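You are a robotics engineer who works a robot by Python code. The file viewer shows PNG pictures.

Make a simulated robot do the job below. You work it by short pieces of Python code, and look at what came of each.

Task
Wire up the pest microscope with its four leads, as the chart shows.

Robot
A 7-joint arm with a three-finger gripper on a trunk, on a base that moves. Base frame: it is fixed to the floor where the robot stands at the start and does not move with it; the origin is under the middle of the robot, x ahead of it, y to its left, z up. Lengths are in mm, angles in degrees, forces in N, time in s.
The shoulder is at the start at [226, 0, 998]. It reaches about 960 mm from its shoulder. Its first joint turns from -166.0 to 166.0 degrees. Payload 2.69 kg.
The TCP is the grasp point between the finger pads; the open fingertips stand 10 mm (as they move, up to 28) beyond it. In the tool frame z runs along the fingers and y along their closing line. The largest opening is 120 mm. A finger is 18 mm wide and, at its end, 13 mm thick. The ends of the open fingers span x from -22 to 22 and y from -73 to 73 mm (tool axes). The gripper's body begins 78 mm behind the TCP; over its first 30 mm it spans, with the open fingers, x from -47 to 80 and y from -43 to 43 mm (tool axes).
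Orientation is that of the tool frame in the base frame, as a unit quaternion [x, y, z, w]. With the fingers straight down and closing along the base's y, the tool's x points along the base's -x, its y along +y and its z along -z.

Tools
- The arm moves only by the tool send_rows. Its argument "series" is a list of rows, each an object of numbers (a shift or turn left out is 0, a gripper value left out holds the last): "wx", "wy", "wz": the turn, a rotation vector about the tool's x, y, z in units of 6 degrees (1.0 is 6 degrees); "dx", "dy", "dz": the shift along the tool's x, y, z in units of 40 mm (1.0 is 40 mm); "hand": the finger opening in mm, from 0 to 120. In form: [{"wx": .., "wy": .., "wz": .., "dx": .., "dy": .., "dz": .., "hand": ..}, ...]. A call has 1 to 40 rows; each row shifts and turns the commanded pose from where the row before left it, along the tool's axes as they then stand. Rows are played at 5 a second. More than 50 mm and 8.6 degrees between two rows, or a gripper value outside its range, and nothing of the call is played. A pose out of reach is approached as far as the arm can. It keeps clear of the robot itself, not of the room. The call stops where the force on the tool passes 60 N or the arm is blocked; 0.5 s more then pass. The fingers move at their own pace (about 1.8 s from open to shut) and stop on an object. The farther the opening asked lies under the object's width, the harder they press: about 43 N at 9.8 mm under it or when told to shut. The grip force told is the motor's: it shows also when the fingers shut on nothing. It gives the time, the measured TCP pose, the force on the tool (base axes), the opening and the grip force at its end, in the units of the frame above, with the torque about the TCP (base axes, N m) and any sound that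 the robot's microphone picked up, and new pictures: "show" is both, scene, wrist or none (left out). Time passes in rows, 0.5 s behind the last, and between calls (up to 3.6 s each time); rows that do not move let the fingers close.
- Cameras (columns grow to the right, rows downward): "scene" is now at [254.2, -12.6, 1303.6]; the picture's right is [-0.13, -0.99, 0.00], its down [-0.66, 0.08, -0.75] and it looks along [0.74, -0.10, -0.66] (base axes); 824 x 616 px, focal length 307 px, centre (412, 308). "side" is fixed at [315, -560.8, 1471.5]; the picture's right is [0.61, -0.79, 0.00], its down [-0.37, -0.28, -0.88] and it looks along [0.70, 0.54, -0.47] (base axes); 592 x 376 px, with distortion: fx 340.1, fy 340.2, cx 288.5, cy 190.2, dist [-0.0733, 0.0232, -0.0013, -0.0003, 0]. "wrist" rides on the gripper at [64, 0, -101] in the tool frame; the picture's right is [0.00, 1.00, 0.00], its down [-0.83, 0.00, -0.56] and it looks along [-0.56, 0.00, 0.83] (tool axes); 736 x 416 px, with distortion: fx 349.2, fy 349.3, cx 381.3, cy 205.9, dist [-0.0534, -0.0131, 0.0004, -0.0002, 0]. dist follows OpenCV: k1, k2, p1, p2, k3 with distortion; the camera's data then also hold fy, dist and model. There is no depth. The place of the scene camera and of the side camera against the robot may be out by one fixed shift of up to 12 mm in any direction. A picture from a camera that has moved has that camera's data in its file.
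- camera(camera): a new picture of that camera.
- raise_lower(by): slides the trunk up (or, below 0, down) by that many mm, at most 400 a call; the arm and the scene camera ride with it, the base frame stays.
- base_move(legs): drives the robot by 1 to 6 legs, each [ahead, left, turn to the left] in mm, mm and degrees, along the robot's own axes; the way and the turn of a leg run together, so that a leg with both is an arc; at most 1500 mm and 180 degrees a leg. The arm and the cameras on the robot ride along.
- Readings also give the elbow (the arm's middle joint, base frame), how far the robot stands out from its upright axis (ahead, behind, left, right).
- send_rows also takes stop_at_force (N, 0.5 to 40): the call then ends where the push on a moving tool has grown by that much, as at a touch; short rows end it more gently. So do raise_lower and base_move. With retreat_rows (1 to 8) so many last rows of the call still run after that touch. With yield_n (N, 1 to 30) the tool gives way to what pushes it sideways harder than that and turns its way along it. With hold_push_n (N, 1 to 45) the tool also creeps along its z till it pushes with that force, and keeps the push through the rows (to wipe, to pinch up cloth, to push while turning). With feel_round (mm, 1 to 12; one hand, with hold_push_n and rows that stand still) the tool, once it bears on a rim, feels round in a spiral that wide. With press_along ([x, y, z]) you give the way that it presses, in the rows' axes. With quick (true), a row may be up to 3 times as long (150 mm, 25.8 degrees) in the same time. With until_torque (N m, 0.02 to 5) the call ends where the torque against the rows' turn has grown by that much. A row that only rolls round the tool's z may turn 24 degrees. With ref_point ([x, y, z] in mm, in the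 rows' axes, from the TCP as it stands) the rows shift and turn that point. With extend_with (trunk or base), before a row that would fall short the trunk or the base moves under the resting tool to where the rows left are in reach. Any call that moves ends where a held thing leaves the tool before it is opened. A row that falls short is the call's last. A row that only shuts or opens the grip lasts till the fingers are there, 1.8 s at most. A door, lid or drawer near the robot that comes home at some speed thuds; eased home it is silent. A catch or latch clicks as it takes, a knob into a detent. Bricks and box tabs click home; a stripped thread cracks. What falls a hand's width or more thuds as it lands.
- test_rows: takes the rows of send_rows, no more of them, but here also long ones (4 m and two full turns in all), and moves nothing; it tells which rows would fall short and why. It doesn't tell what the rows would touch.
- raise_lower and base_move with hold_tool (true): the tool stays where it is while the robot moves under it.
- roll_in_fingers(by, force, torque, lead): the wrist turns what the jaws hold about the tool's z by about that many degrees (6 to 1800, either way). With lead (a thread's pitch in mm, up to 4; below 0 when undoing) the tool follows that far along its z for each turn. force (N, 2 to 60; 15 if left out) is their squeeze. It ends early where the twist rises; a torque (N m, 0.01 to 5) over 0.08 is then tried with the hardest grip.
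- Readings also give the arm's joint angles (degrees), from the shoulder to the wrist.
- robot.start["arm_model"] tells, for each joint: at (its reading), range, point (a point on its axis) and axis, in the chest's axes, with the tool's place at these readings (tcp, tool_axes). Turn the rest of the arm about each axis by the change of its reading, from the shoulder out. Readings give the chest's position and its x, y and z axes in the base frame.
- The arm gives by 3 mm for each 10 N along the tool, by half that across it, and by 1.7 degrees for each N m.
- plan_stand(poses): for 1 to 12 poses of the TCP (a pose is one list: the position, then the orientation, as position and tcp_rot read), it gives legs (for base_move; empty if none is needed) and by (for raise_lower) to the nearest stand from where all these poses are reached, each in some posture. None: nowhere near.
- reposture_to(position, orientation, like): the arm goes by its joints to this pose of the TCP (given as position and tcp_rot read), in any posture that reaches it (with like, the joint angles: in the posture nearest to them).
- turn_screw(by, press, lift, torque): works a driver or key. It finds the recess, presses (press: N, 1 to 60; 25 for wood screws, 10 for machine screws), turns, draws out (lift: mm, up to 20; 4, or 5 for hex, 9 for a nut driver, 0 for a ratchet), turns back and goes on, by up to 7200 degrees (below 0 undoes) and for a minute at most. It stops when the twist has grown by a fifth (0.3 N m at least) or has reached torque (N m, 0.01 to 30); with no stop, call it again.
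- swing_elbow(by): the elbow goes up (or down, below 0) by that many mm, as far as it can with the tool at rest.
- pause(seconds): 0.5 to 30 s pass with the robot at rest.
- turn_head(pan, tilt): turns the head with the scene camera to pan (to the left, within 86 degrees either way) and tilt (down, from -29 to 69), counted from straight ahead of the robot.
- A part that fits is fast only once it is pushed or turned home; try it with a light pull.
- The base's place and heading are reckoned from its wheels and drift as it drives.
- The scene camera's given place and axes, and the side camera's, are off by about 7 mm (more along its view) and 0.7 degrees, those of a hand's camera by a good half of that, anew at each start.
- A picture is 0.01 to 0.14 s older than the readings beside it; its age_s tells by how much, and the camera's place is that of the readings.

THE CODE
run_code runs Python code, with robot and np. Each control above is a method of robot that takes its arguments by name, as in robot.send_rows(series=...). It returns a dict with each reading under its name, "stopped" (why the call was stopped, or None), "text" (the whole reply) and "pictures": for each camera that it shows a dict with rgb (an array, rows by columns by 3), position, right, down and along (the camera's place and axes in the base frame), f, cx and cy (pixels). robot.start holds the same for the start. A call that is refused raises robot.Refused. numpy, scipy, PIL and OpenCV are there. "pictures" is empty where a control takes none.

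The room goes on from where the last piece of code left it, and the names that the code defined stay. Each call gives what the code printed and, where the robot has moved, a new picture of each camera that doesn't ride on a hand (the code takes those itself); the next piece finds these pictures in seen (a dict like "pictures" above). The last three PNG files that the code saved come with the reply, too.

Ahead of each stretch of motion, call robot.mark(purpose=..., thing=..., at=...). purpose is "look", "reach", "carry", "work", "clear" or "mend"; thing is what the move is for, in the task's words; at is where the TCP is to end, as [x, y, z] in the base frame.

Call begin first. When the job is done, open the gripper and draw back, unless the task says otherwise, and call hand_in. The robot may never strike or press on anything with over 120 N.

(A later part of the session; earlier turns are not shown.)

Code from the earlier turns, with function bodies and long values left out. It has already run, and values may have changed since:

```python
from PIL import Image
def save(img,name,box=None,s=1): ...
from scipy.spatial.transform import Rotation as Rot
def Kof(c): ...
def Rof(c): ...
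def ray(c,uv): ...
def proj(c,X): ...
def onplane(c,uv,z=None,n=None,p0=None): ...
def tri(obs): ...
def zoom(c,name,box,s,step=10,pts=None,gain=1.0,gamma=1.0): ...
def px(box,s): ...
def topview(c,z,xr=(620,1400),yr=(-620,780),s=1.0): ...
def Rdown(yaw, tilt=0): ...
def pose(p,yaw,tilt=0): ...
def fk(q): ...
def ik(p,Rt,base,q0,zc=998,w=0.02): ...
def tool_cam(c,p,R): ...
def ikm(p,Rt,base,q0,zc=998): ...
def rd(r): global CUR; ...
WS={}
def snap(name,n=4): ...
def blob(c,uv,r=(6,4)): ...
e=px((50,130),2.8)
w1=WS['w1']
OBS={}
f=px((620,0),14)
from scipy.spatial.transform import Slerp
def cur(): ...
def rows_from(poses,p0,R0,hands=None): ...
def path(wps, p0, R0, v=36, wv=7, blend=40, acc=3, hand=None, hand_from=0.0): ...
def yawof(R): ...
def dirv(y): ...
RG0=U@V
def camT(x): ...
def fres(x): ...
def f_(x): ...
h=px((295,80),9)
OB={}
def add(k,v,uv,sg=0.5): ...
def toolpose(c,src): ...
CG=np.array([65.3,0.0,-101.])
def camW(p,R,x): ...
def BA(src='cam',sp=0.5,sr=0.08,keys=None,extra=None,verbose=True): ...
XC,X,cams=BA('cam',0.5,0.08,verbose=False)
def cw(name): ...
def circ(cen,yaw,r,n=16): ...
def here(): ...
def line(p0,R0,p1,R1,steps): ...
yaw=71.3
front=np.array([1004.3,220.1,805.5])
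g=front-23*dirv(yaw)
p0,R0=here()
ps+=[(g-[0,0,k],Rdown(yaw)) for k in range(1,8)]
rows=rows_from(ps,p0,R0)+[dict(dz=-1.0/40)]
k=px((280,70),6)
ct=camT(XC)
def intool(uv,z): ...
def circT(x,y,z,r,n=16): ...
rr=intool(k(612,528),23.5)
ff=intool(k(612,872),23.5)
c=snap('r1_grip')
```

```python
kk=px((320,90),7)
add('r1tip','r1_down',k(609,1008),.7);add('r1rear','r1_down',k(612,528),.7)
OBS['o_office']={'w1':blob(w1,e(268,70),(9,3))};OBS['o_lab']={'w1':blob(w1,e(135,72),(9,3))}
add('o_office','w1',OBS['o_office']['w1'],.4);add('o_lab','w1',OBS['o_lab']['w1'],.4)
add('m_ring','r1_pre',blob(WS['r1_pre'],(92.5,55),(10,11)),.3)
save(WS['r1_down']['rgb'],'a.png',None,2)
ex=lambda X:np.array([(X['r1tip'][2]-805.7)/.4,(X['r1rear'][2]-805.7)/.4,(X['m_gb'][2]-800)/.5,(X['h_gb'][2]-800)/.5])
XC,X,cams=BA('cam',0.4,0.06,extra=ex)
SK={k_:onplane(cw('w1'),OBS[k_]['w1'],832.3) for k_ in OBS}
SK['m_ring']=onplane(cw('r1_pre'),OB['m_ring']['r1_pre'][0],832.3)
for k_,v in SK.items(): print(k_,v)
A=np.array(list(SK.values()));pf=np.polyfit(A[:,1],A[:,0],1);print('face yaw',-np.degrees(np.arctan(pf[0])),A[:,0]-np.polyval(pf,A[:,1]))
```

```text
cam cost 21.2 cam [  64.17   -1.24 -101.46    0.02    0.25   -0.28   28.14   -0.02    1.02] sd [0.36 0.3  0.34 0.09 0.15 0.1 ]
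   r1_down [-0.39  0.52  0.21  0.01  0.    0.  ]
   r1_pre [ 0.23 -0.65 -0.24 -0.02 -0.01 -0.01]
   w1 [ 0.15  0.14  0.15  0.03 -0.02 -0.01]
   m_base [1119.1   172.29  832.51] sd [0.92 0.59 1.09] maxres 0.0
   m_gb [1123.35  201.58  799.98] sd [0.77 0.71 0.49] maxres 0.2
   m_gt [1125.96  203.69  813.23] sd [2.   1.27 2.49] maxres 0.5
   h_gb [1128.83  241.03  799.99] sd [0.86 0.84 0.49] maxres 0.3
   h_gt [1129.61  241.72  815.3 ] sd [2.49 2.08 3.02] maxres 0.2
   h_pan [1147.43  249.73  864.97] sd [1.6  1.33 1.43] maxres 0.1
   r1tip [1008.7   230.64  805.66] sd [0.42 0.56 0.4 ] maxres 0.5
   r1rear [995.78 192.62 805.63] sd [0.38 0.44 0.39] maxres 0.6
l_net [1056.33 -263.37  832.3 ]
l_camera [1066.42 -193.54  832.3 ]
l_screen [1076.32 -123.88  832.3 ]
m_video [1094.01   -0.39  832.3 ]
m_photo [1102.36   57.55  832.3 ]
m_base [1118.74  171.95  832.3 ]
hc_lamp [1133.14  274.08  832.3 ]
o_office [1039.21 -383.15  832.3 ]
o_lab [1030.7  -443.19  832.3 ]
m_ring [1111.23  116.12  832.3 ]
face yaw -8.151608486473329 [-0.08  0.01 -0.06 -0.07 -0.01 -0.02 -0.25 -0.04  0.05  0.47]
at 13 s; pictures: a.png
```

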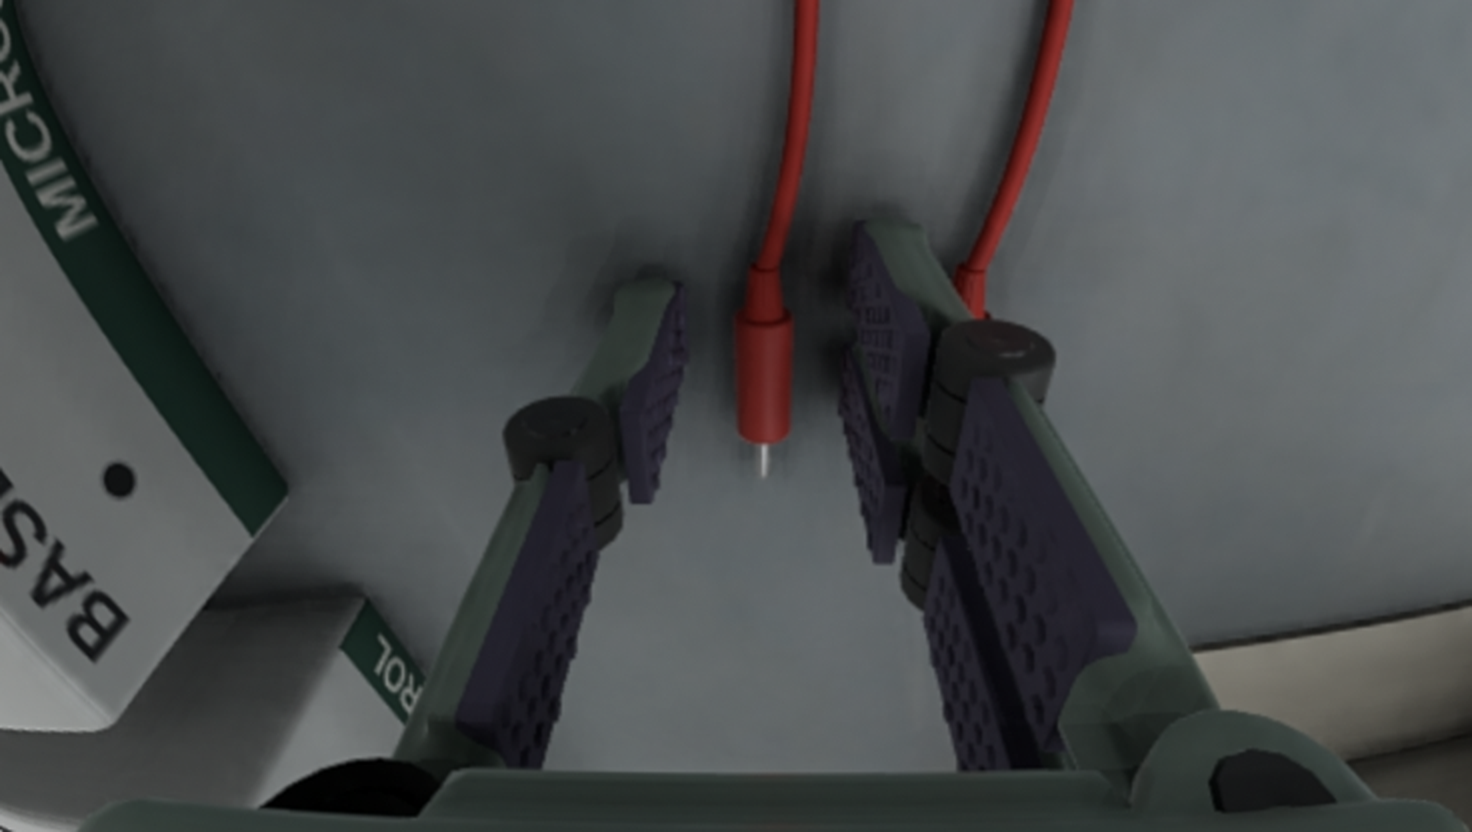

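```python
FY=-8.15;DN=dirv(FY);DL=dirv(FY+90);UP=np.array([0,0,1.])
rear=intool(kk(447,470),23.3);tip=intool(kk(429,1030),23.3);print(rear,tip)
PL=dict(tip=tip,yaw=np.degrees(np.arctan2(tip[1]-rear[1],rear[0]-tip[0])));print(PL)
def ins_pose(sock,gap,PL):
    R=Rdown(FY-PL['yaw']);return sock-gap*DN-R.apply(PL['tip']),R
p0,R0=here();p0=p0+0.5*dirv(71)
pg,Rg=ins_pose(SK['m_photo'],14,PL)
rows,ps=path([(p0+[0,0,45],R0),(pg-35*DN+[0,0,8],Rg),(pg,Rg)],p0,R0,v=26,wv=7,blend=[25,25],acc=3)
print(len(rows),robot.test_rows(series=rows)['text'])
robot.mark(purpose='carry',thing='red lead, first plug, to microscope PHOTO',at=pg.tolist())
r=rd(robot.send_rows(series=rows+[{}]));CMD=(pg,Rg)
c=snap('r1_ins0');print(pg,toolpose(c,'cam')[0],yawof(toolpose(c,'cam')[1]));save(c['rgb'],'a.png',None,2)
zoom(c,'b.png',(340,140,425,290),8,10,[proj(cw('r1_ins0'),SK['m_photo'])],gain=1.5)
```

```text
[ 4.68  0.21 23.3 ] [-35.27  -0.39  23.3 ]
{'tip': array([-35.27,  -0.39,  23.3 ]), 'yaw': np.float64(-0.8669532686679097)}
18 every row is in reach
{'stopped': None, 'clock': 17.2, 'position': [1053.6, 63.7, 855.6], 'tcp_rot': [0.062, 0.998, 0.0, -0.002], 'force': [0.2, 0.1, 0.3], 'moment': [-0.02, 0.05, 0.0], 'grip_width': 11.7, 'gripper_force': 34.2, 'joint angles': [26.7, 101.2, -83.8, 110.3, -77.2, 91.8, -96.7], 'elbow': [935.3, -277.8, 1070.7], 'robot x, y, heading': [401.6, -72.3, -8.3], 'trunk travel left (down, up)': [-575.0, 38.0]}
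r1_ins0 cam in tool [  65.16   -0.34 -100.74] [-0.5566, 0.0033, 0.8307] [0.0053, 0.9999, -0.0004]
[1053.57   64.4   855.6 ] [1053.79   63.29  855.4 ] -7.091866220413401
at 17 s; pictures: scene, side, a.png, b.png
```

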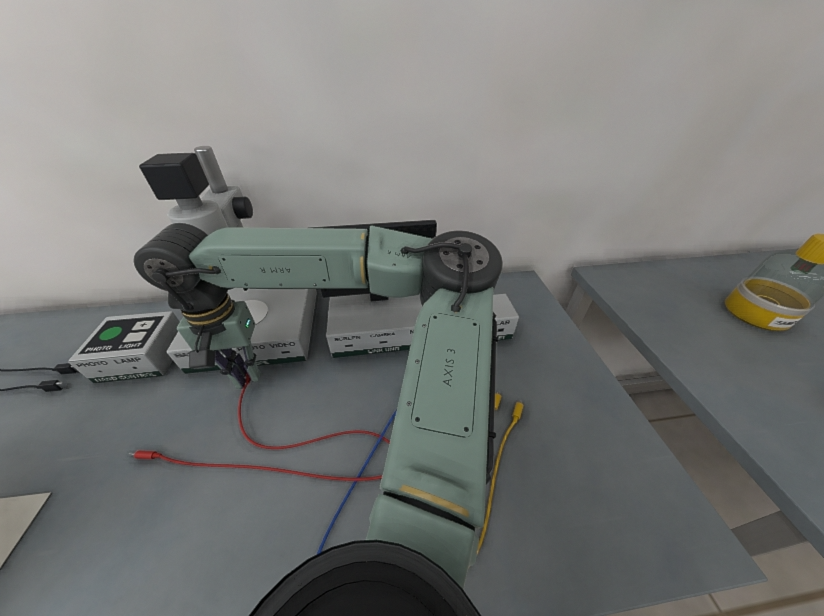

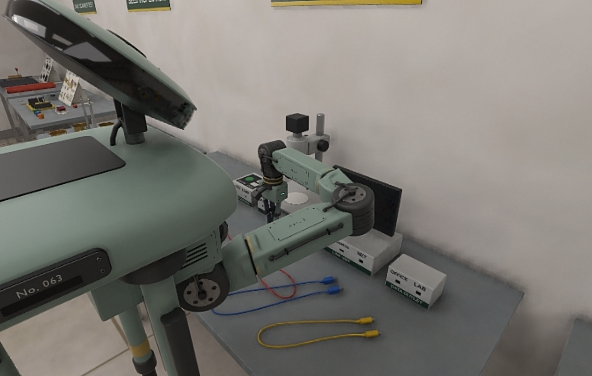

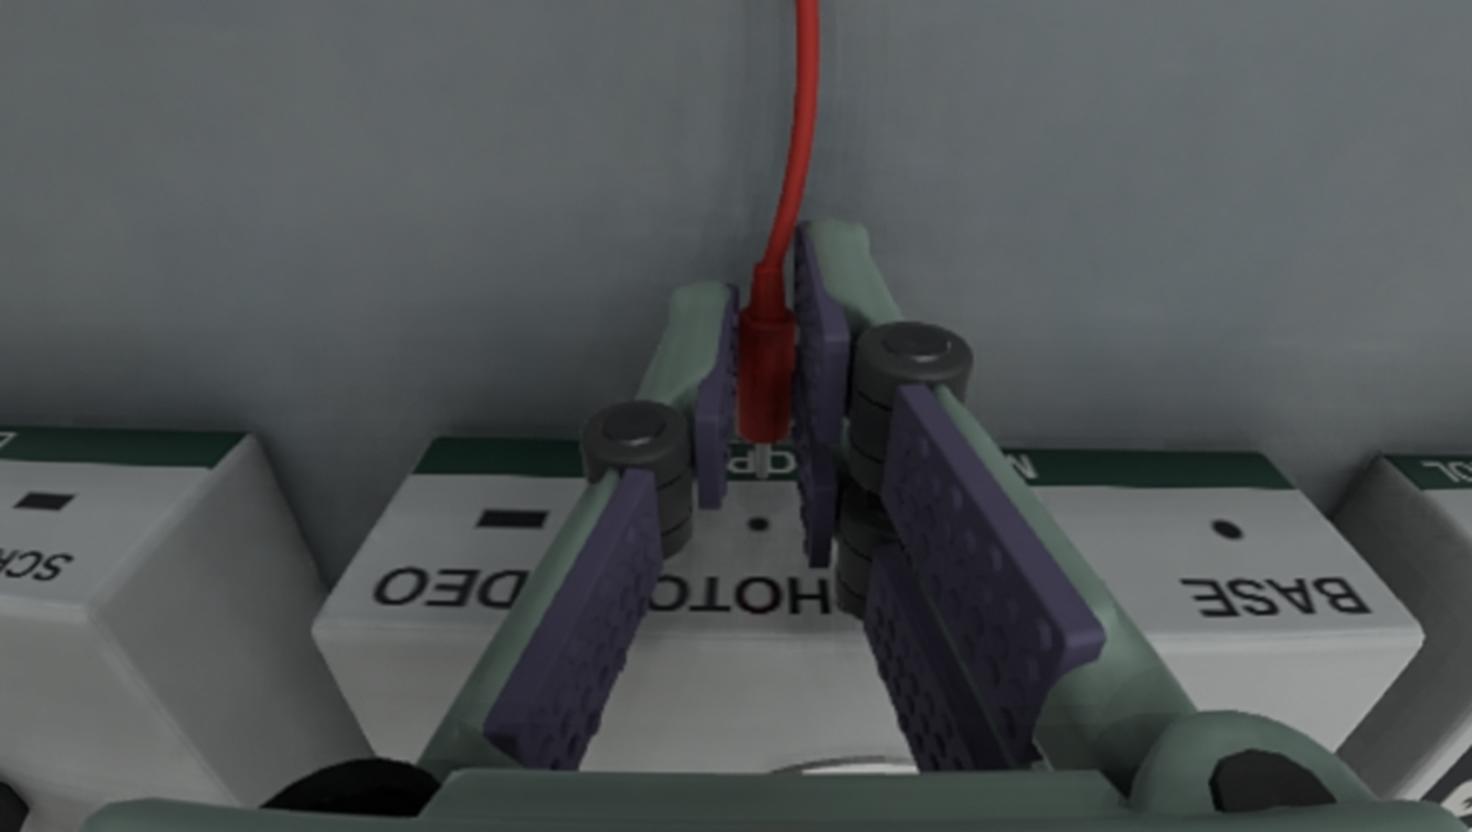

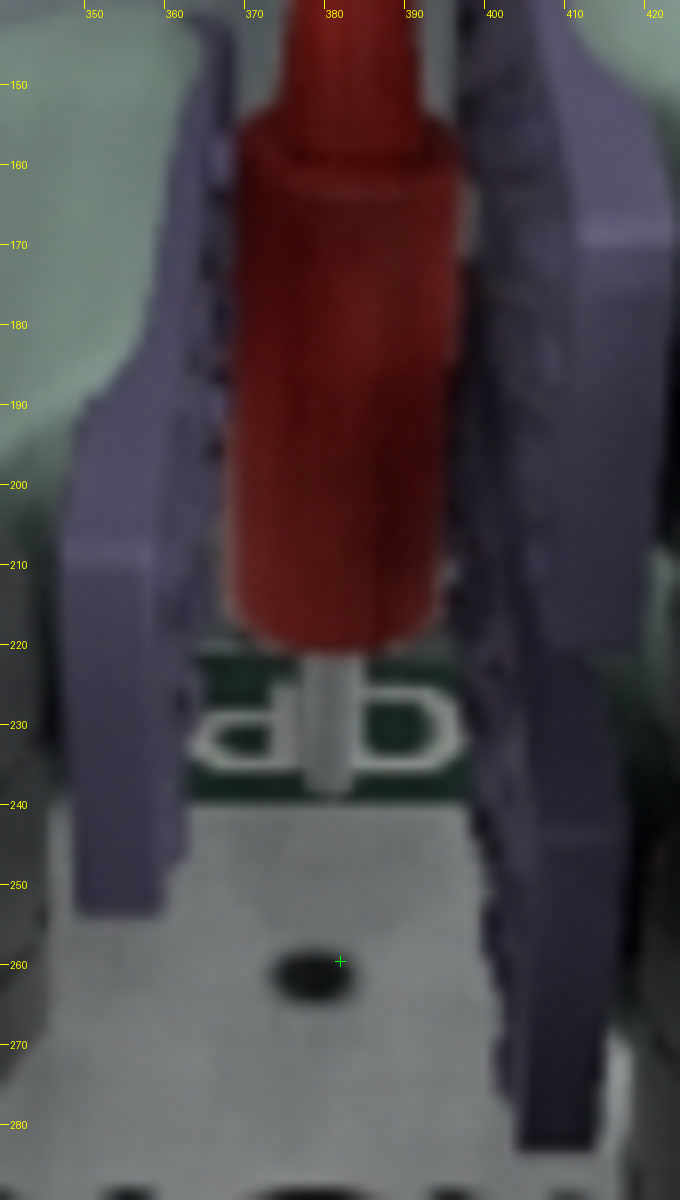

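```python
c=WS['r1_ins0']
for k_,uv,r_ in[('m_photo',(379,261.6),(8,6)),('m_base',(613,264),(11,8)),('m_video',(256,259),(23,8)),('l_screen',(22,250),(19,8))]:
    u=blob(c,uv,r_);add(k_,'r1_ins0',u,.3);print(k_,u)
add('m_base','r1_down',blob(WS['r1_down'],(59,240),(12,12)),.3)
ims=[zoom(c,None,(610,215,736,260),8,10,gain=1.5),zoom(c,None,(90,205,230,250),8,10,gain=1.5),zoom(WS['r1_down'],None,(110,230,200,335),6,10,gain=1.6)]
im=Image.new('RGB',(1700,740));im.paste(ims[0],(0,0));im.paste(ims[1],(0,370));im.paste(ims[2],(1150,0));im.save('a.png')
```

```text
m_photo [378.8  261.69]
m_base [613.1  264.43]
m_video [256.16 259.09]
l_screen [ 21.81 250.22]
at 17 s; pictures: a.png
```

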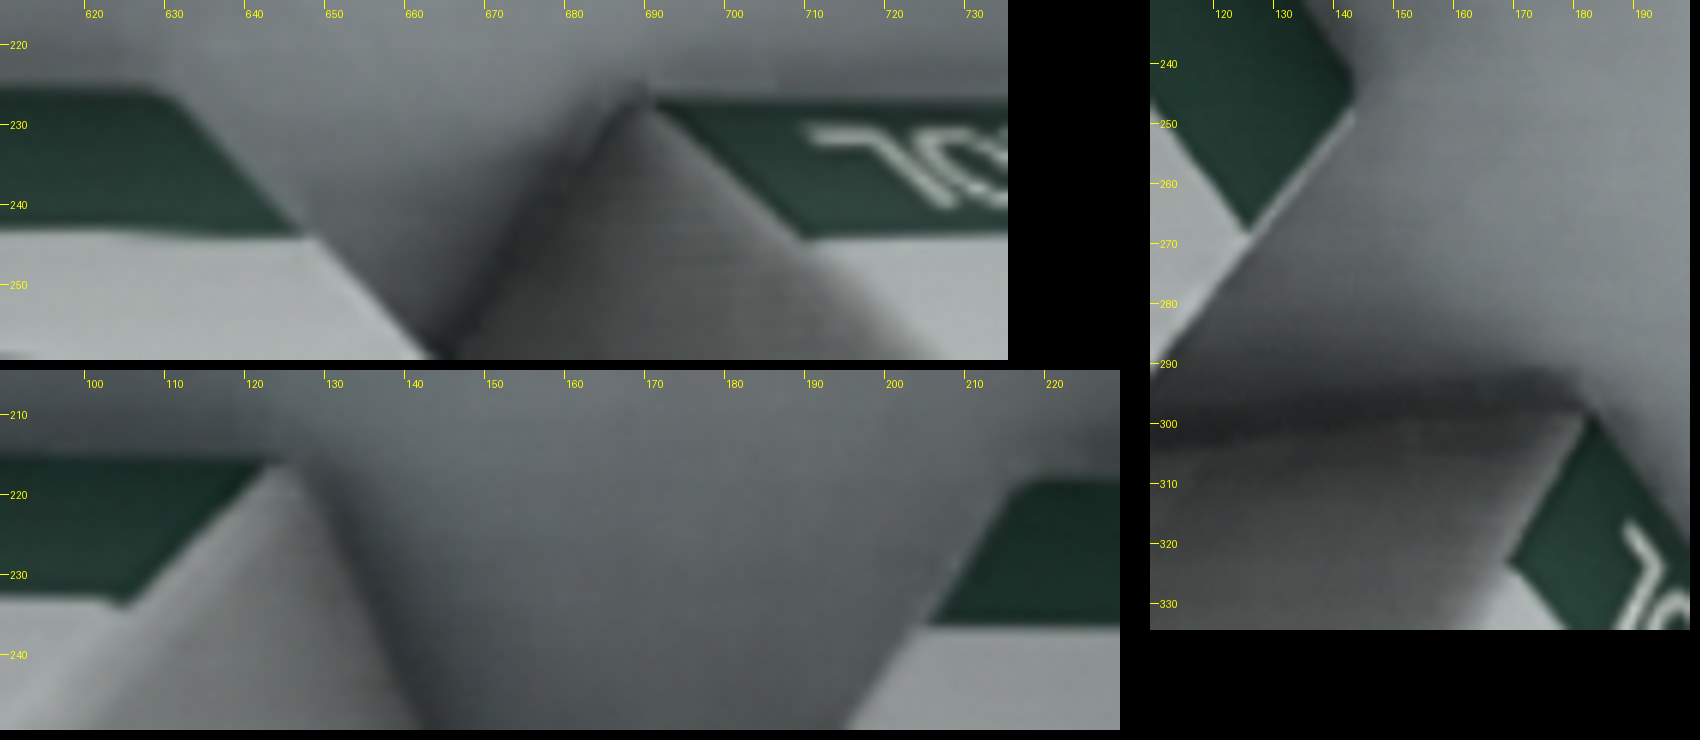

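```python
a1=px((610,215),8);a3=lambda X,Y:px((110,230),6)(X-1150,Y)
add('m_gb','r1_ins0',a1(168,89),.8);add('m_gt','r1_ins0',a1(308,238),.6);add('h_gb','r1_ins0',a1(650,100),.8);add('h_gt','r1_ins0',a1(803,241),.6)
add('m_gb','r1_down',a3(1360,92),.8);add('m_gt','r1_down',a3(1249,236),.6);add('h_gb','r1_down',a3(1593,413),.8);add('h_gt','r1_down',a3(1505,563),.6)
SOCKS=['hc_photo','hc_lamp','m_base','m_ring','m_photo','m_video','l_screen','l_camera','l_net','o_office','o_lab']
def ex(X):
    zs=np.array([X[k_][2] for k_ in SOCKS if k_ in X])
    return np.r_[(X['r1tip'][2]-805.7)/.4,(X['r1rear'][2]-805.7)/.4,(X['m_gb'][2]-800.3)/.7,(X['h_gb'][2]-800.3)/.7,(zs-zs.mean())/.1]
XC,X,cams=BA('cam',0.6,0.1,extra=ex);ct=camT(XC)
def rel(cam_,Xw):
    # world point -> tool frame of that (adjusted) view
    return ct['position']+Rof(ct).T@(Rof(cam_)@(Xw-cam_['position']))
print('socket in tool',rel(cams['r1_ins0'],X['m_photo']))
k2=px((340,140),8)
print('tip',intool(k2(329,785),23.3),'rear',intool(k2(349,140),23.3))
```

```text
cam cost 27.0 cam [  64.25   -1.26 -101.46    0.01    0.23   -0.27   28.18   -0.      1.02] sd [0.34 0.31 0.34 0.1  0.15 0.1 ]
   r1_down [-0.44  0.38 -0.11 -0.    0.04 -0.01]
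   r1_ins0 [-0.02  0.96 -0.06  0.08 -0.02 -0.04]
   r1_pre [ 0.26 -1.24 -0.04 -0.04 -0.02 -0.03]
   w1 [ 0.21 -0.09  0.22  0.01 -0.03  0.03]
   l_screen [1076.5  -123.85  833.61] sd [0.68 0.66 0.57] maxres 0.2
   m_video [1094.04   -0.64  833.61] sd [0.58 0.44 0.57] maxres 0.1
   m_photo [1102.2    56.99  833.61] sd [0.56 0.41 0.57] maxres 0.2
   m_base [1118.4   171.35  833.59] sd [0.59 0.52 0.56] maxres 0.2
   m_gb [1123.16  201.06  800.37] sd [0.79 0.67 0.6 ] maxres 0.4
   m_gt [1123.94  201.97  816.33] sd [0.96 0.75 0.88] maxres 1.0
   h_gb [1128.62  240.4   800.46] sd [0.87 0.83 0.62] maxres 0.5
   h_gt [1128.03  239.78  817.77] sd [1.09 1.   0.96] maxres 0.5
   h_pan [1146.68  248.5   865.89] sd [1.6  1.35 1.4 ] maxres 0.0
   r1tip [1008.64  230.22  805.67] sd [0.48 0.63 0.39] maxres 0.4
   r1rear [995.72 192.23 805.66] sd [0.45 0.51 0.39] maxres 0.4
socket in tool [-49.02  -1.21  21.59]
tip [-35.84  -0.48  23.3 ] rear [ 4.57  0.15 23.3 ]
at 17 s; pictures: none, as the robot has not moved
```

```python
def toolrows(d,steps,**kw):
    s=np.array(steps,float)/np.sum(steps);return [dict(dx=d[0]*t/40,dy=d[1]*t/40,dz=d[2]*t/40,**kw) for t in s]
robot.mark(purpose='carry',thing='red lead, first plug, to microscope PHOTO',at=(pg+10.5*DN+[0,0,1.7]).tolist())
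r=rd(robot.send_rows(series=toolrows([-7,-0.65,-1.7],[1,1])+toolrows([-3.3,-.05,0],[2,1])))
c=snap('r1_ins1');print(toolpose(c,'cam')[0])
for k_,r_ in[('m_photo',(8,6)),('m_base',(11,8)),('m_video',(23,8))]:
    u0=proj(cw('r1_ins1'),X[k_]);u=blob(c,u0,r_);print(k_,u0,u)
    if k_!='m_photo': add(k_,'r1_ins1',u,.3)
zoom(c,'b.png',(350,200,415,270),14,5,gain=1.5)
```

```text
{'stopped': None, 'clock': 18.4, 'position': [1063.0, 62.1, 857.5], 'tcp_rot': [0.062, 0.998, 0.0, -0.001], 'force': [0.6, -0.9, -0.1], 'moment': [-0.02, 0.0, 0.0], 'grip_width': 11.7, 'gripper_force': 34.0, 'joint angles': [26.4, 101.2, -83.9, 108.6, -77.3, 92.0, -98.2], 'elbow': [935.4, -274.8, 1072.3], 'robot x, y, heading': [401.6, -72.3, -8.3], 'trunk travel left (down, up)': [-575.0, 38.0]}
r1_ins1 cam in tool [  65.37    0.53 -100.47] [-0.5553, 0.0029, 0.8316] [0.0053, 0.9999, 0.0001]
[1062.92   62.55  856.93]
m_photo [380.19 244.33] [379.77 243.71]
m_base [619.82 248.21] [619.29 247.44]
m_video [254.61 241.46] [254.32 241.1 ]
at 18 s; pictures: scene, side, b.png
```

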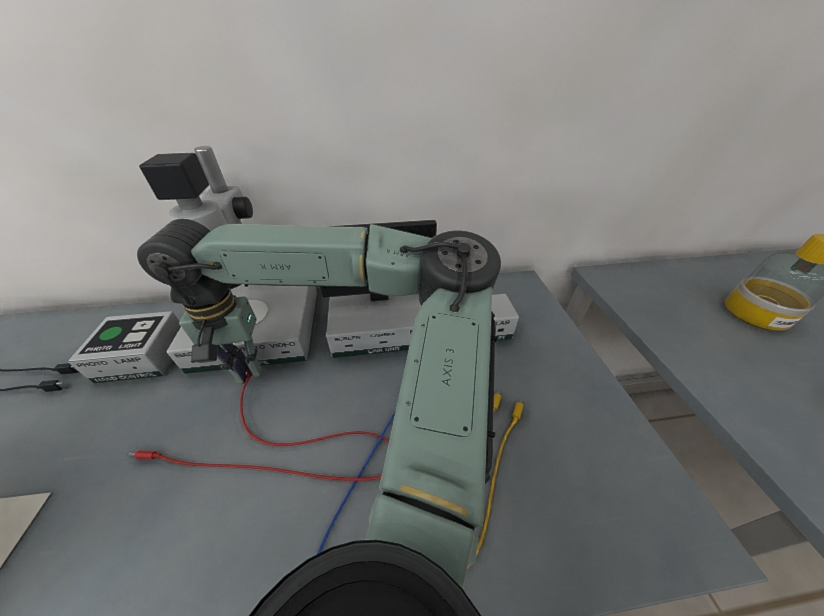

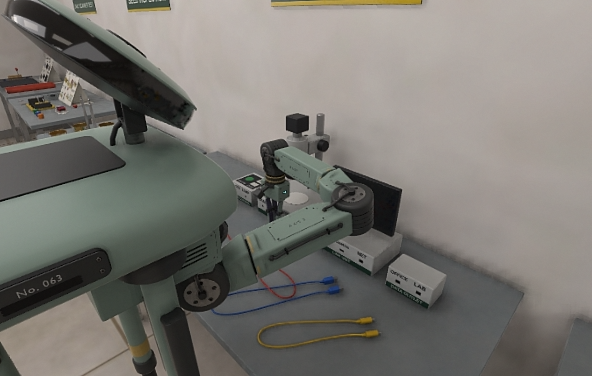

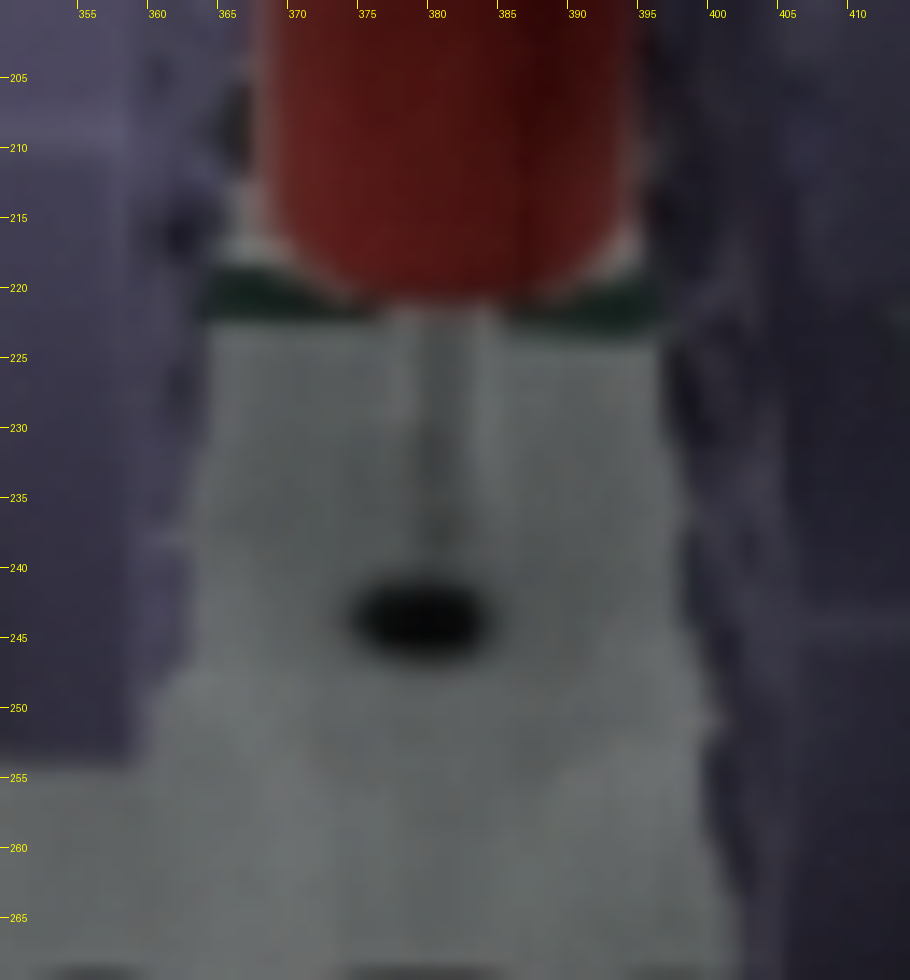

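```python
robot.mark(purpose='work',thing='red lead, first plug, into microscope PHOTO',at=(pg+27*DN+[0,0,1.7]).tolist())
pa=toolpose(c,'cam')[0]
r=rd(robot.send_rows(series=toolrows([-3,-0.55,0],[1,1])+toolrows([-15,-.25,0],[1]*10),stop_at_force=8))
c=snap('r1_ins2');pb=toolpose(c,'cam')[0];print(pb,'moved',(pb-pa)@DN,(pb-pa)@DL,(pb-pa)[2])
zoom(c,'b.png',(345,140,420,270),9,5,gain=1.7)
```

```text
{'stopped': "stopped in row 10: the force on the tool changed by as much as was asked; the commanded pose now lies on the row's line, as far along as the tool got", 'clock': 20.9, 'position': [1073.1, 60.2, 858.7], 'tcp_rot': [0.061, 0.998, 0.001, 0.0], 'force': [-0.4, 1.0, 2.4], 'moment': [-0.03, -0.05, 0.04], 'grip_width': 11.7, 'gripper_force': 34.1, 'joint angles': [26.1, 101.2, -84.1, 106.7, -77.5, 92.3, -99.7], 'elbow': [936.5, -274.2, 1070.2], 'robot x, y, heading': [401.7, -72.3, -8.3], 'trunk travel left (down, up)': [-575.0, 38.0]}
   > stopped in row 10: the force on the tool changed by as much as was asked; the commanded pose now lies on the row's line, as far along as the tool got
r1_ins2 cam in tool [  64.35    0.67 -101.59] [-0.5571, 0.0004, 0.8304] [0.0029, 1.0, 0.0015]
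[1074.22   60.35  859.39] moved 11.506023753480555 -0.5818109382845505 2.4614764691207256
at 21 s; pictures: scene, side, b.png
```

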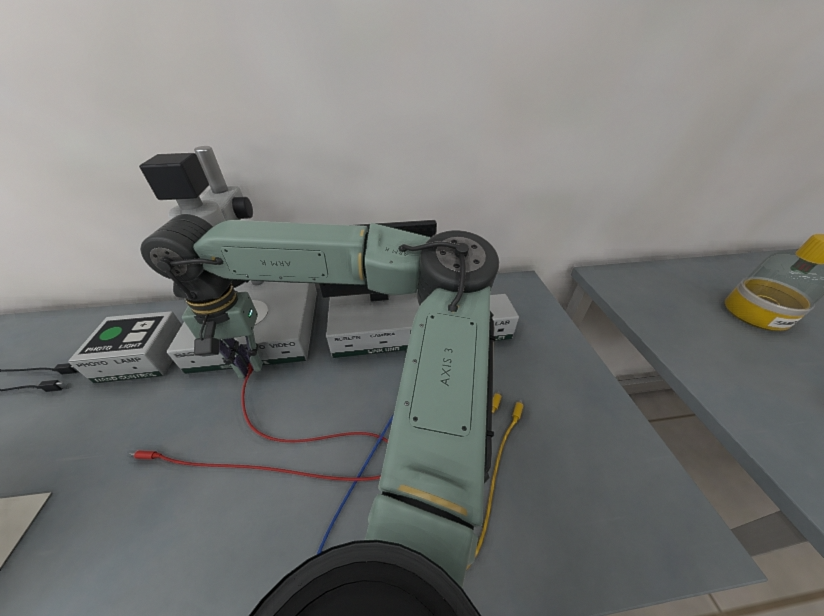

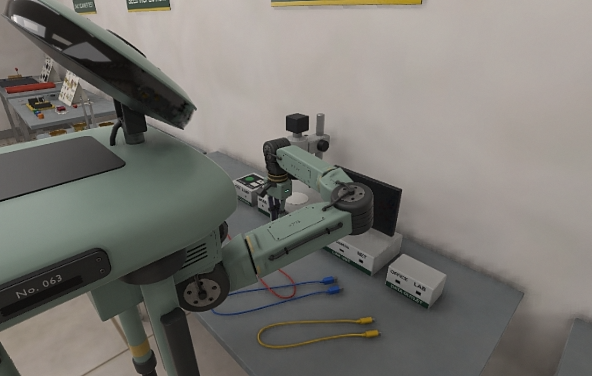

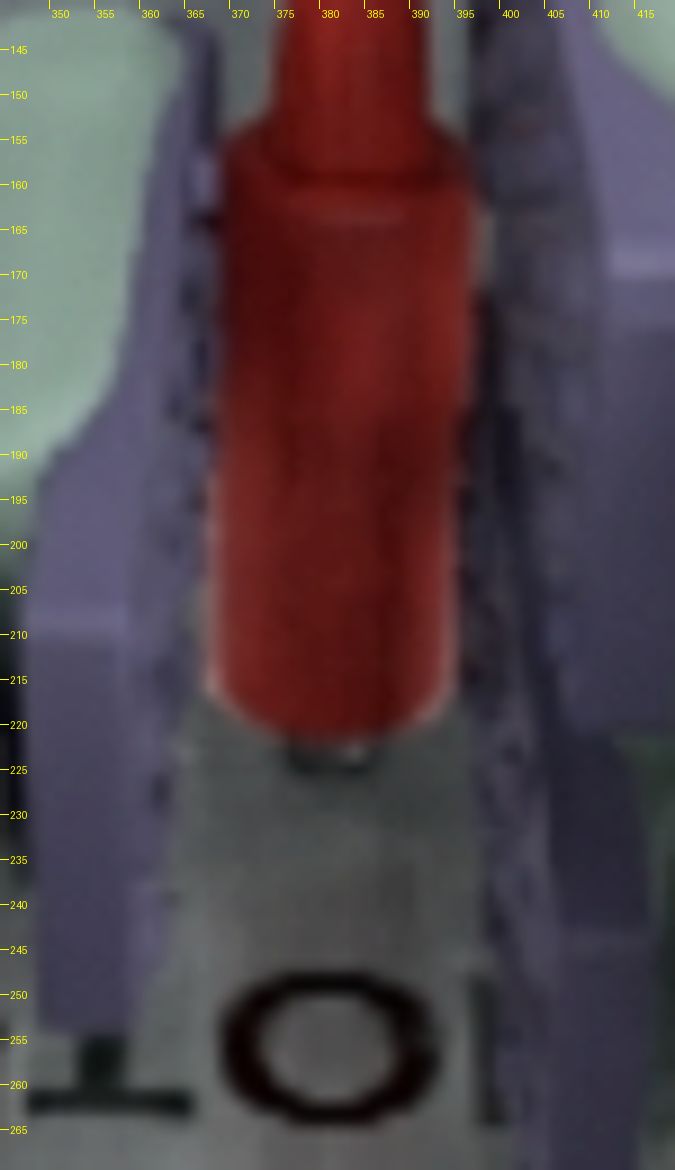

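```python
pa=pb
r=rd(robot.send_rows(series=toolrows([-2,0,-0.5],[1,1])+toolrows([-7,0,0],[1]*7),stop_at_force=22))
c=snap('r1_ins3');pb=toolpose(c,'cam')[0];print(pb,'moved',(pb-pa)@DN,(pb-pa)@DL,(pb-pa)[2])
for nm in('r1_ins2','r1_ins3'):
  for k_,r_ in[('m_base',(11,8)),('m_video',(23,8))]:
    u0=proj(cw(nm),X[k_]);u=blob(WS[nm],u0,r_);print(nm,k_,u0,u)
zoom(c,'b.png',(345,140,420,270),9,5,gain=1.7);save(c['rgb'],'a.png',None,2)
```

```text
{'stopped': None, 'clock': 23.2, 'position': [1079.7, 59.3, 860.0], 'tcp_rot': [0.059, 0.998, 0.001, -0.004], 'force': [-10.3, 2.1, 2.5], 'moment': [0.06, 0.17, 0.05], 'grip_width': 11.7, 'gripper_force': 33.8, 'joint angles': [25.8, 101.1, -84.2, 105.3, -77.2, 92.6, -101.1], 'elbow': [940.2, -272.9, 1069.8], 'robot x, y, heading': [401.6, -72.3, -8.3], 'trunk travel left (down, up)': [-575.0, 38.0]}
   > heard: snap
r1_ins3 cam in tool [  66.08    0.26 -100.17] [-0.5552, 0.0025, 0.8316] [0.005, 1.0, 0.0004]
[1078.85   59.53  859.12] moved 4.697187499775505 -0.1547608448651949 -0.26386596107772675
r1_ins2 m_base [627.62 225.47] [626.08 227.77]
r1_ins2 m_video [253.12 217.93] [251.79 220.27]
r1_ins3 m_base [631.41 219.6 ] [629.8  219.82]
r1_ins3 m_video [250.87 209.82] [249.87 210.86]
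at 23 s; pictures: scene, side, b.png, a.png
```

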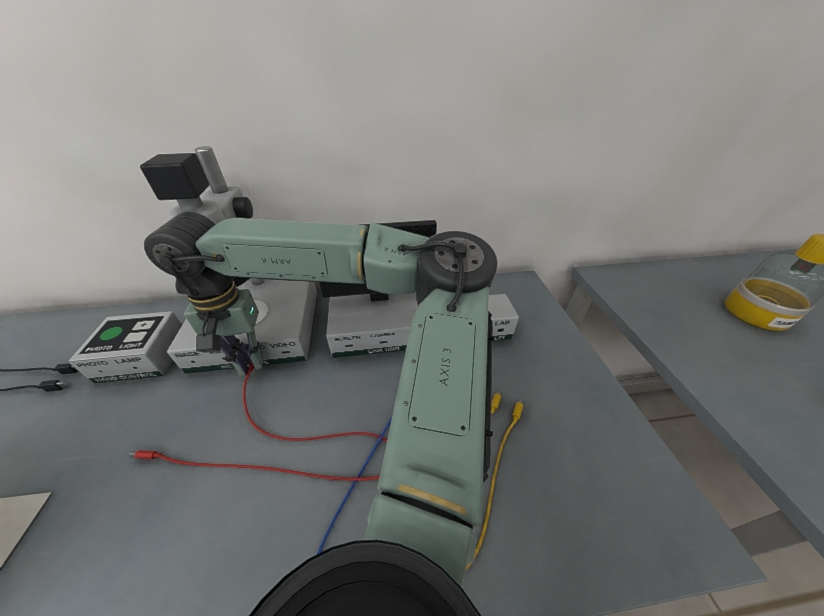

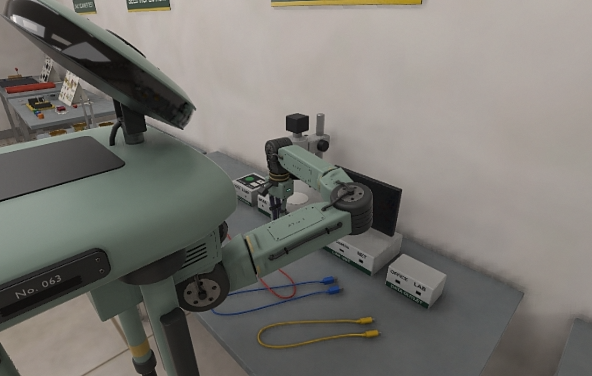

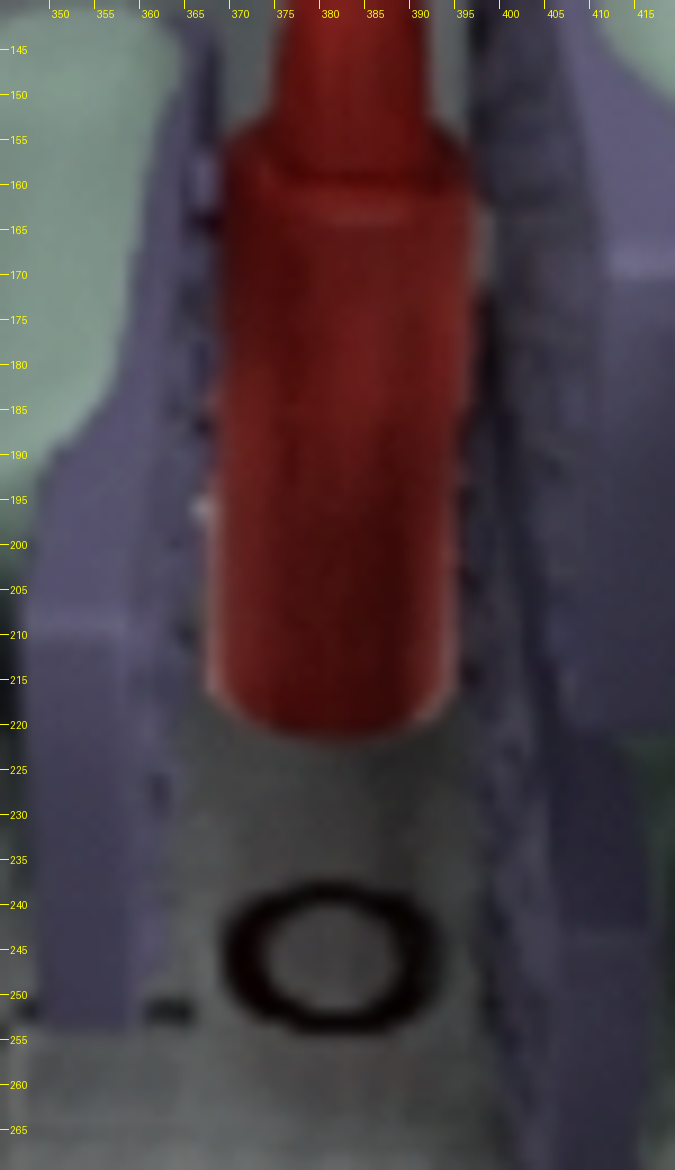

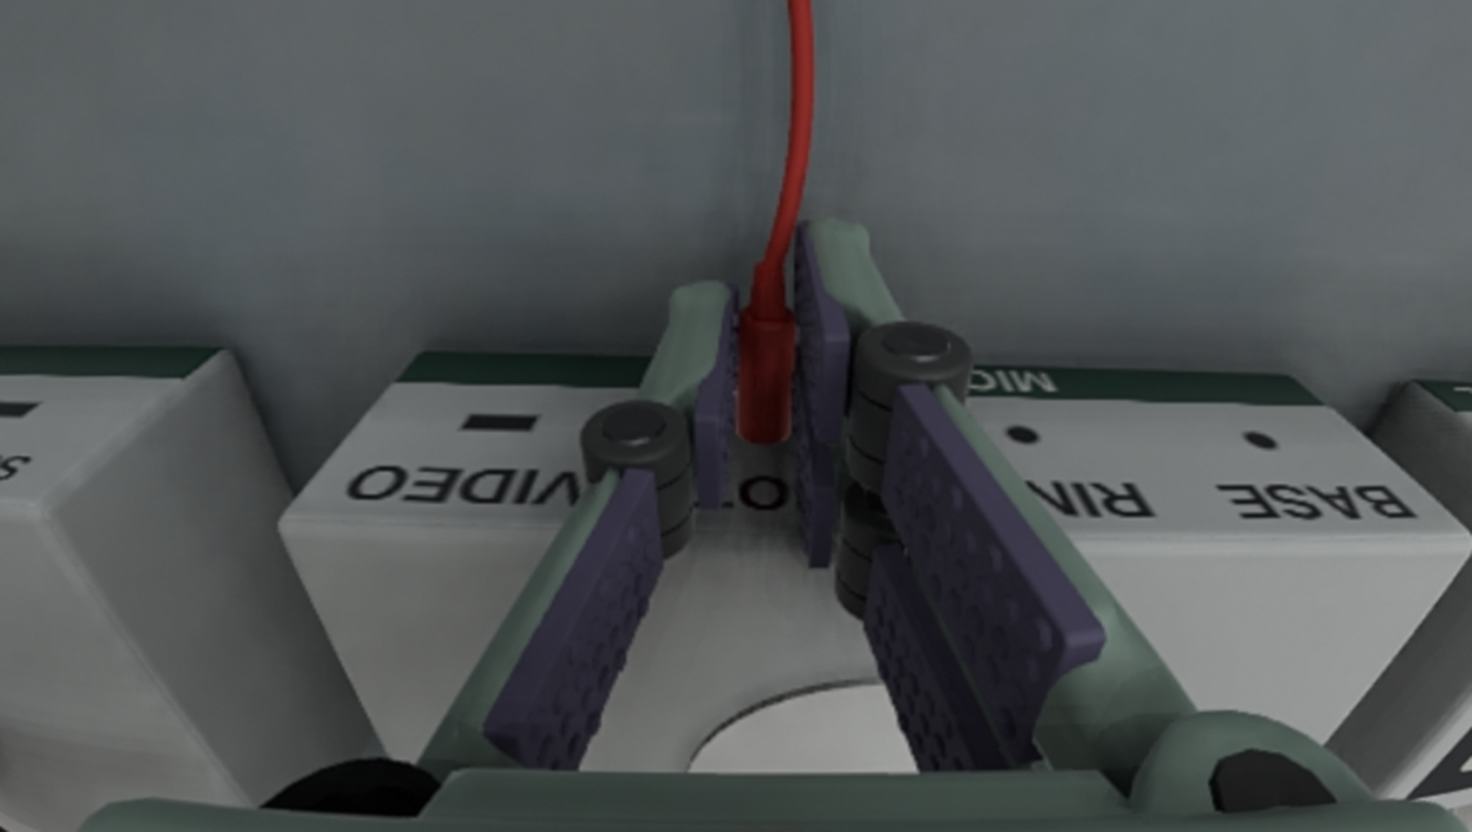

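```python
robot.mark(purpose='work',thing='red lead, first plug: light pull',at=(pb-1*DN).tolist())
r=rd(robot.send_rows(series=toolrows([5.0,0,0],[2,2,1])+[{},{}]))
c=snap('r1_pull');pc_=toolpose(c,'cam')[0];print(pc_,'moved',(pc_-pb)@DN)
for nm in('r1_ins2','r1_ins3','r1_pull'):
  for k_,r_ in[('m_base',(11,8)),('m_video',(23,8))]+([('m_ring',(11,8))] if nm!='r1_ins2' else []):
    u0=proj(cw(nm),X.get(k_,SK[k_]+[0,-.6,1.3]));u=blob(WS[nm],u0,r_);print(nm,k_,u0,u);add(k_,nm,u,.3)
```

```text
{'stopped': None, 'clock': 24.2, 'position': [1079.3, 59.4, 859.6], 'tcp_rot': [0.062, 0.998, 0.002, 0.001], 'force': [3.8, 2.6, 2.3], 'moment': [0.09, -0.09, 0.09], 'grip_width': 11.7, 'gripper_force': 34.3, 'joint angles': [26.0, 101.2, -84.1, 106.0, -77.8, 92.2, -100.4], 'elbow': [935.1, -274.5, 1069.7], 'robot x, y, heading': [401.7, -72.3, -8.3], 'trunk travel left (down, up)': [-575.0, 38.0]}
   > mean force: [3.03, 2.0, 2.35]
r1_pull cam in tool [ 66.3   -0.73 -99.62] [-0.5571, 0.0034, 0.8305] [0.0068, 1.0, 0.0005]
[1078.36   58.76  858.31] moved -0.3781220576311066
r1_ins2 m_base [627.62 225.47] [626.08 227.77]
r1_ins2 m_video [253.12 217.93] [251.79 220.27]
r1_ins3 m_base [631.41 219.6 ] [629.8  219.82]
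r1_ins3 m_video [250.87 209.82] [249.87 210.86]
r1_ins3 m_ring [513.98 218.03] [510.77 216.97]
r1_pull m_base [633.73 219.18] [629.88 219.05]
r1_pull m_video [252.46 211.34] [249.84 211.38]
r1_pull m_ring [516.21 218.21] [510.81 216.59]
at 24 s; pictures: scene, side
```

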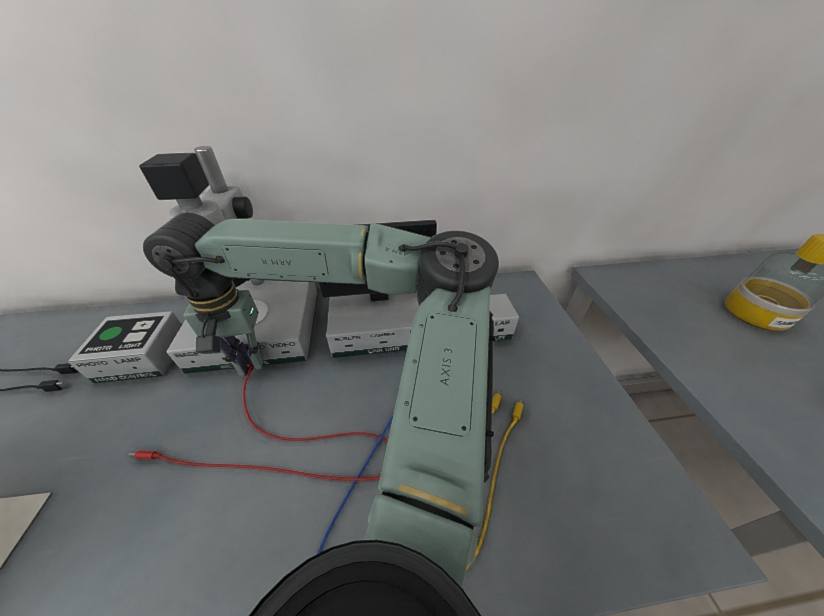

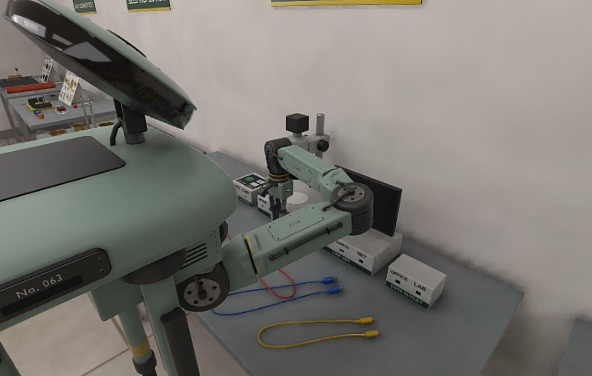

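```python
def toolpose(c,src='avg'):
    Rc=Rof(c);R=Rot.from_matrix(Rc.T@RG0);p=c['position']-R.apply(CG)
    if 'tcp' not in c: return p,R
    Rq=Rot.from_quat(c['q']);return (p+c['tcp'])/2,Rot.concatenate([R,Rq]).mean()
tipw=onplane(cw('w1'),f(1183,198),805.7);rearw=onplane(cw('r1_pre'),h(1464,265),805.7);bootw=onplane(cw('r1_pre'),h(1470,98),805.7)
d=tipw-rearw;y2=np.degrees(np.arctan2(d[1],d[0]));print(tipw,rearw,bootw,y2,np.linalg.norm(d))
y2=70.5;g2=rearw+4.5*dirv(y2);g2[2]=880
p0=np.array([1077.7,58.6,858.4]);R0=Rdown(-7.1)
rows,ps=path([(p0-8*DN+[0,0,45],R0),((g2[0]+10,g2[1]-20,905),Rdown(y2-6)),(g2,Rdown(y2))],p0,R0,v=32,blend=[25,25])
rows=[dict(hand=22),dict(hand=30)]+rows+[{}]
print(len(rows),robot.test_rows(series=rows)['text'])
robot.mark(purpose='clear',thing='red lead, first plug',at=ps[4][0].tolist())
r=rd(robot.send_rows(series=rows[:2]))
robot.mark(purpose='reach',thing='red lead, second plug',at=g2.tolist())
r=rd(robot.send_rows(series=rows[2:]));CMD=(g2,Rdown(y2))
c=snap('r2_pre');print(g2,toolpose(c)[0]);save(c['rgb'],'a.png',None,2);zoom(c,'b.png',(335,80,435,215),9,5,gain=1.5)
```

```text
[970.62 242.66 805.7 ] [957.42 205.5  805.7 ] [954.92 195.55 805.7 ] 70.44070805539157 39.42902245591913
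19 every row is in reach
{'stopped': None, 'clock': 25.6, 'position': [1079.4, 59.3, 859.6], 'tcp_rot': [0.062, 0.998, 0.002, 0.0], 'force': [-0.2, -0.3, 0.1], 'moment': [-0.03, -0.01, 0.0], 'grip_width': 30.4, 'gripper_force': 0.7, 'joint angles': [26.0, 101.2, -84.1, 106.0, -77.7, 92.2, -100.5], 'elbow': [935.1, -274.5, 1069.7], 'robot x, y, heading': [401.6, -72.3, -8.3], 'trunk travel left (down, up)': [-575.0, 38.0]}
   > mean force: [0.07, 0.23, 0.4]
{'stopped': None, 'clock': 29.3, 'position': [960.1, 209.5, 880.9], 'tcp_rot': [-0.578, 0.816, -0.002, -0.002], 'force': [0.6, 0.9, -0.1], 'moment': [0.02, -0.01, 0.01], 'grip_width': 30.4, 'gripper_force': 0.0, 'joint angles': [4.1, 99.4, -79.0, 109.3, -77.3, 97.4, -151.9], 'elbow': [981.1, -144.7, 1064.2], 'robot x, y, heading': [401.6, -72.3, -8.3], 'trunk travel left (down, up)': [-575.0, 38.0]}
r2_pre cam in tool [  64.54    1.25 -101.74] [-0.557, 0.0024, 0.8305] [0.0051, 1.0001, 0.0005]
[958.92 209.75 880.  ] [959.72 210.11 881.31]
at 29 s; pictures: scene, side, a.png, b.png
```

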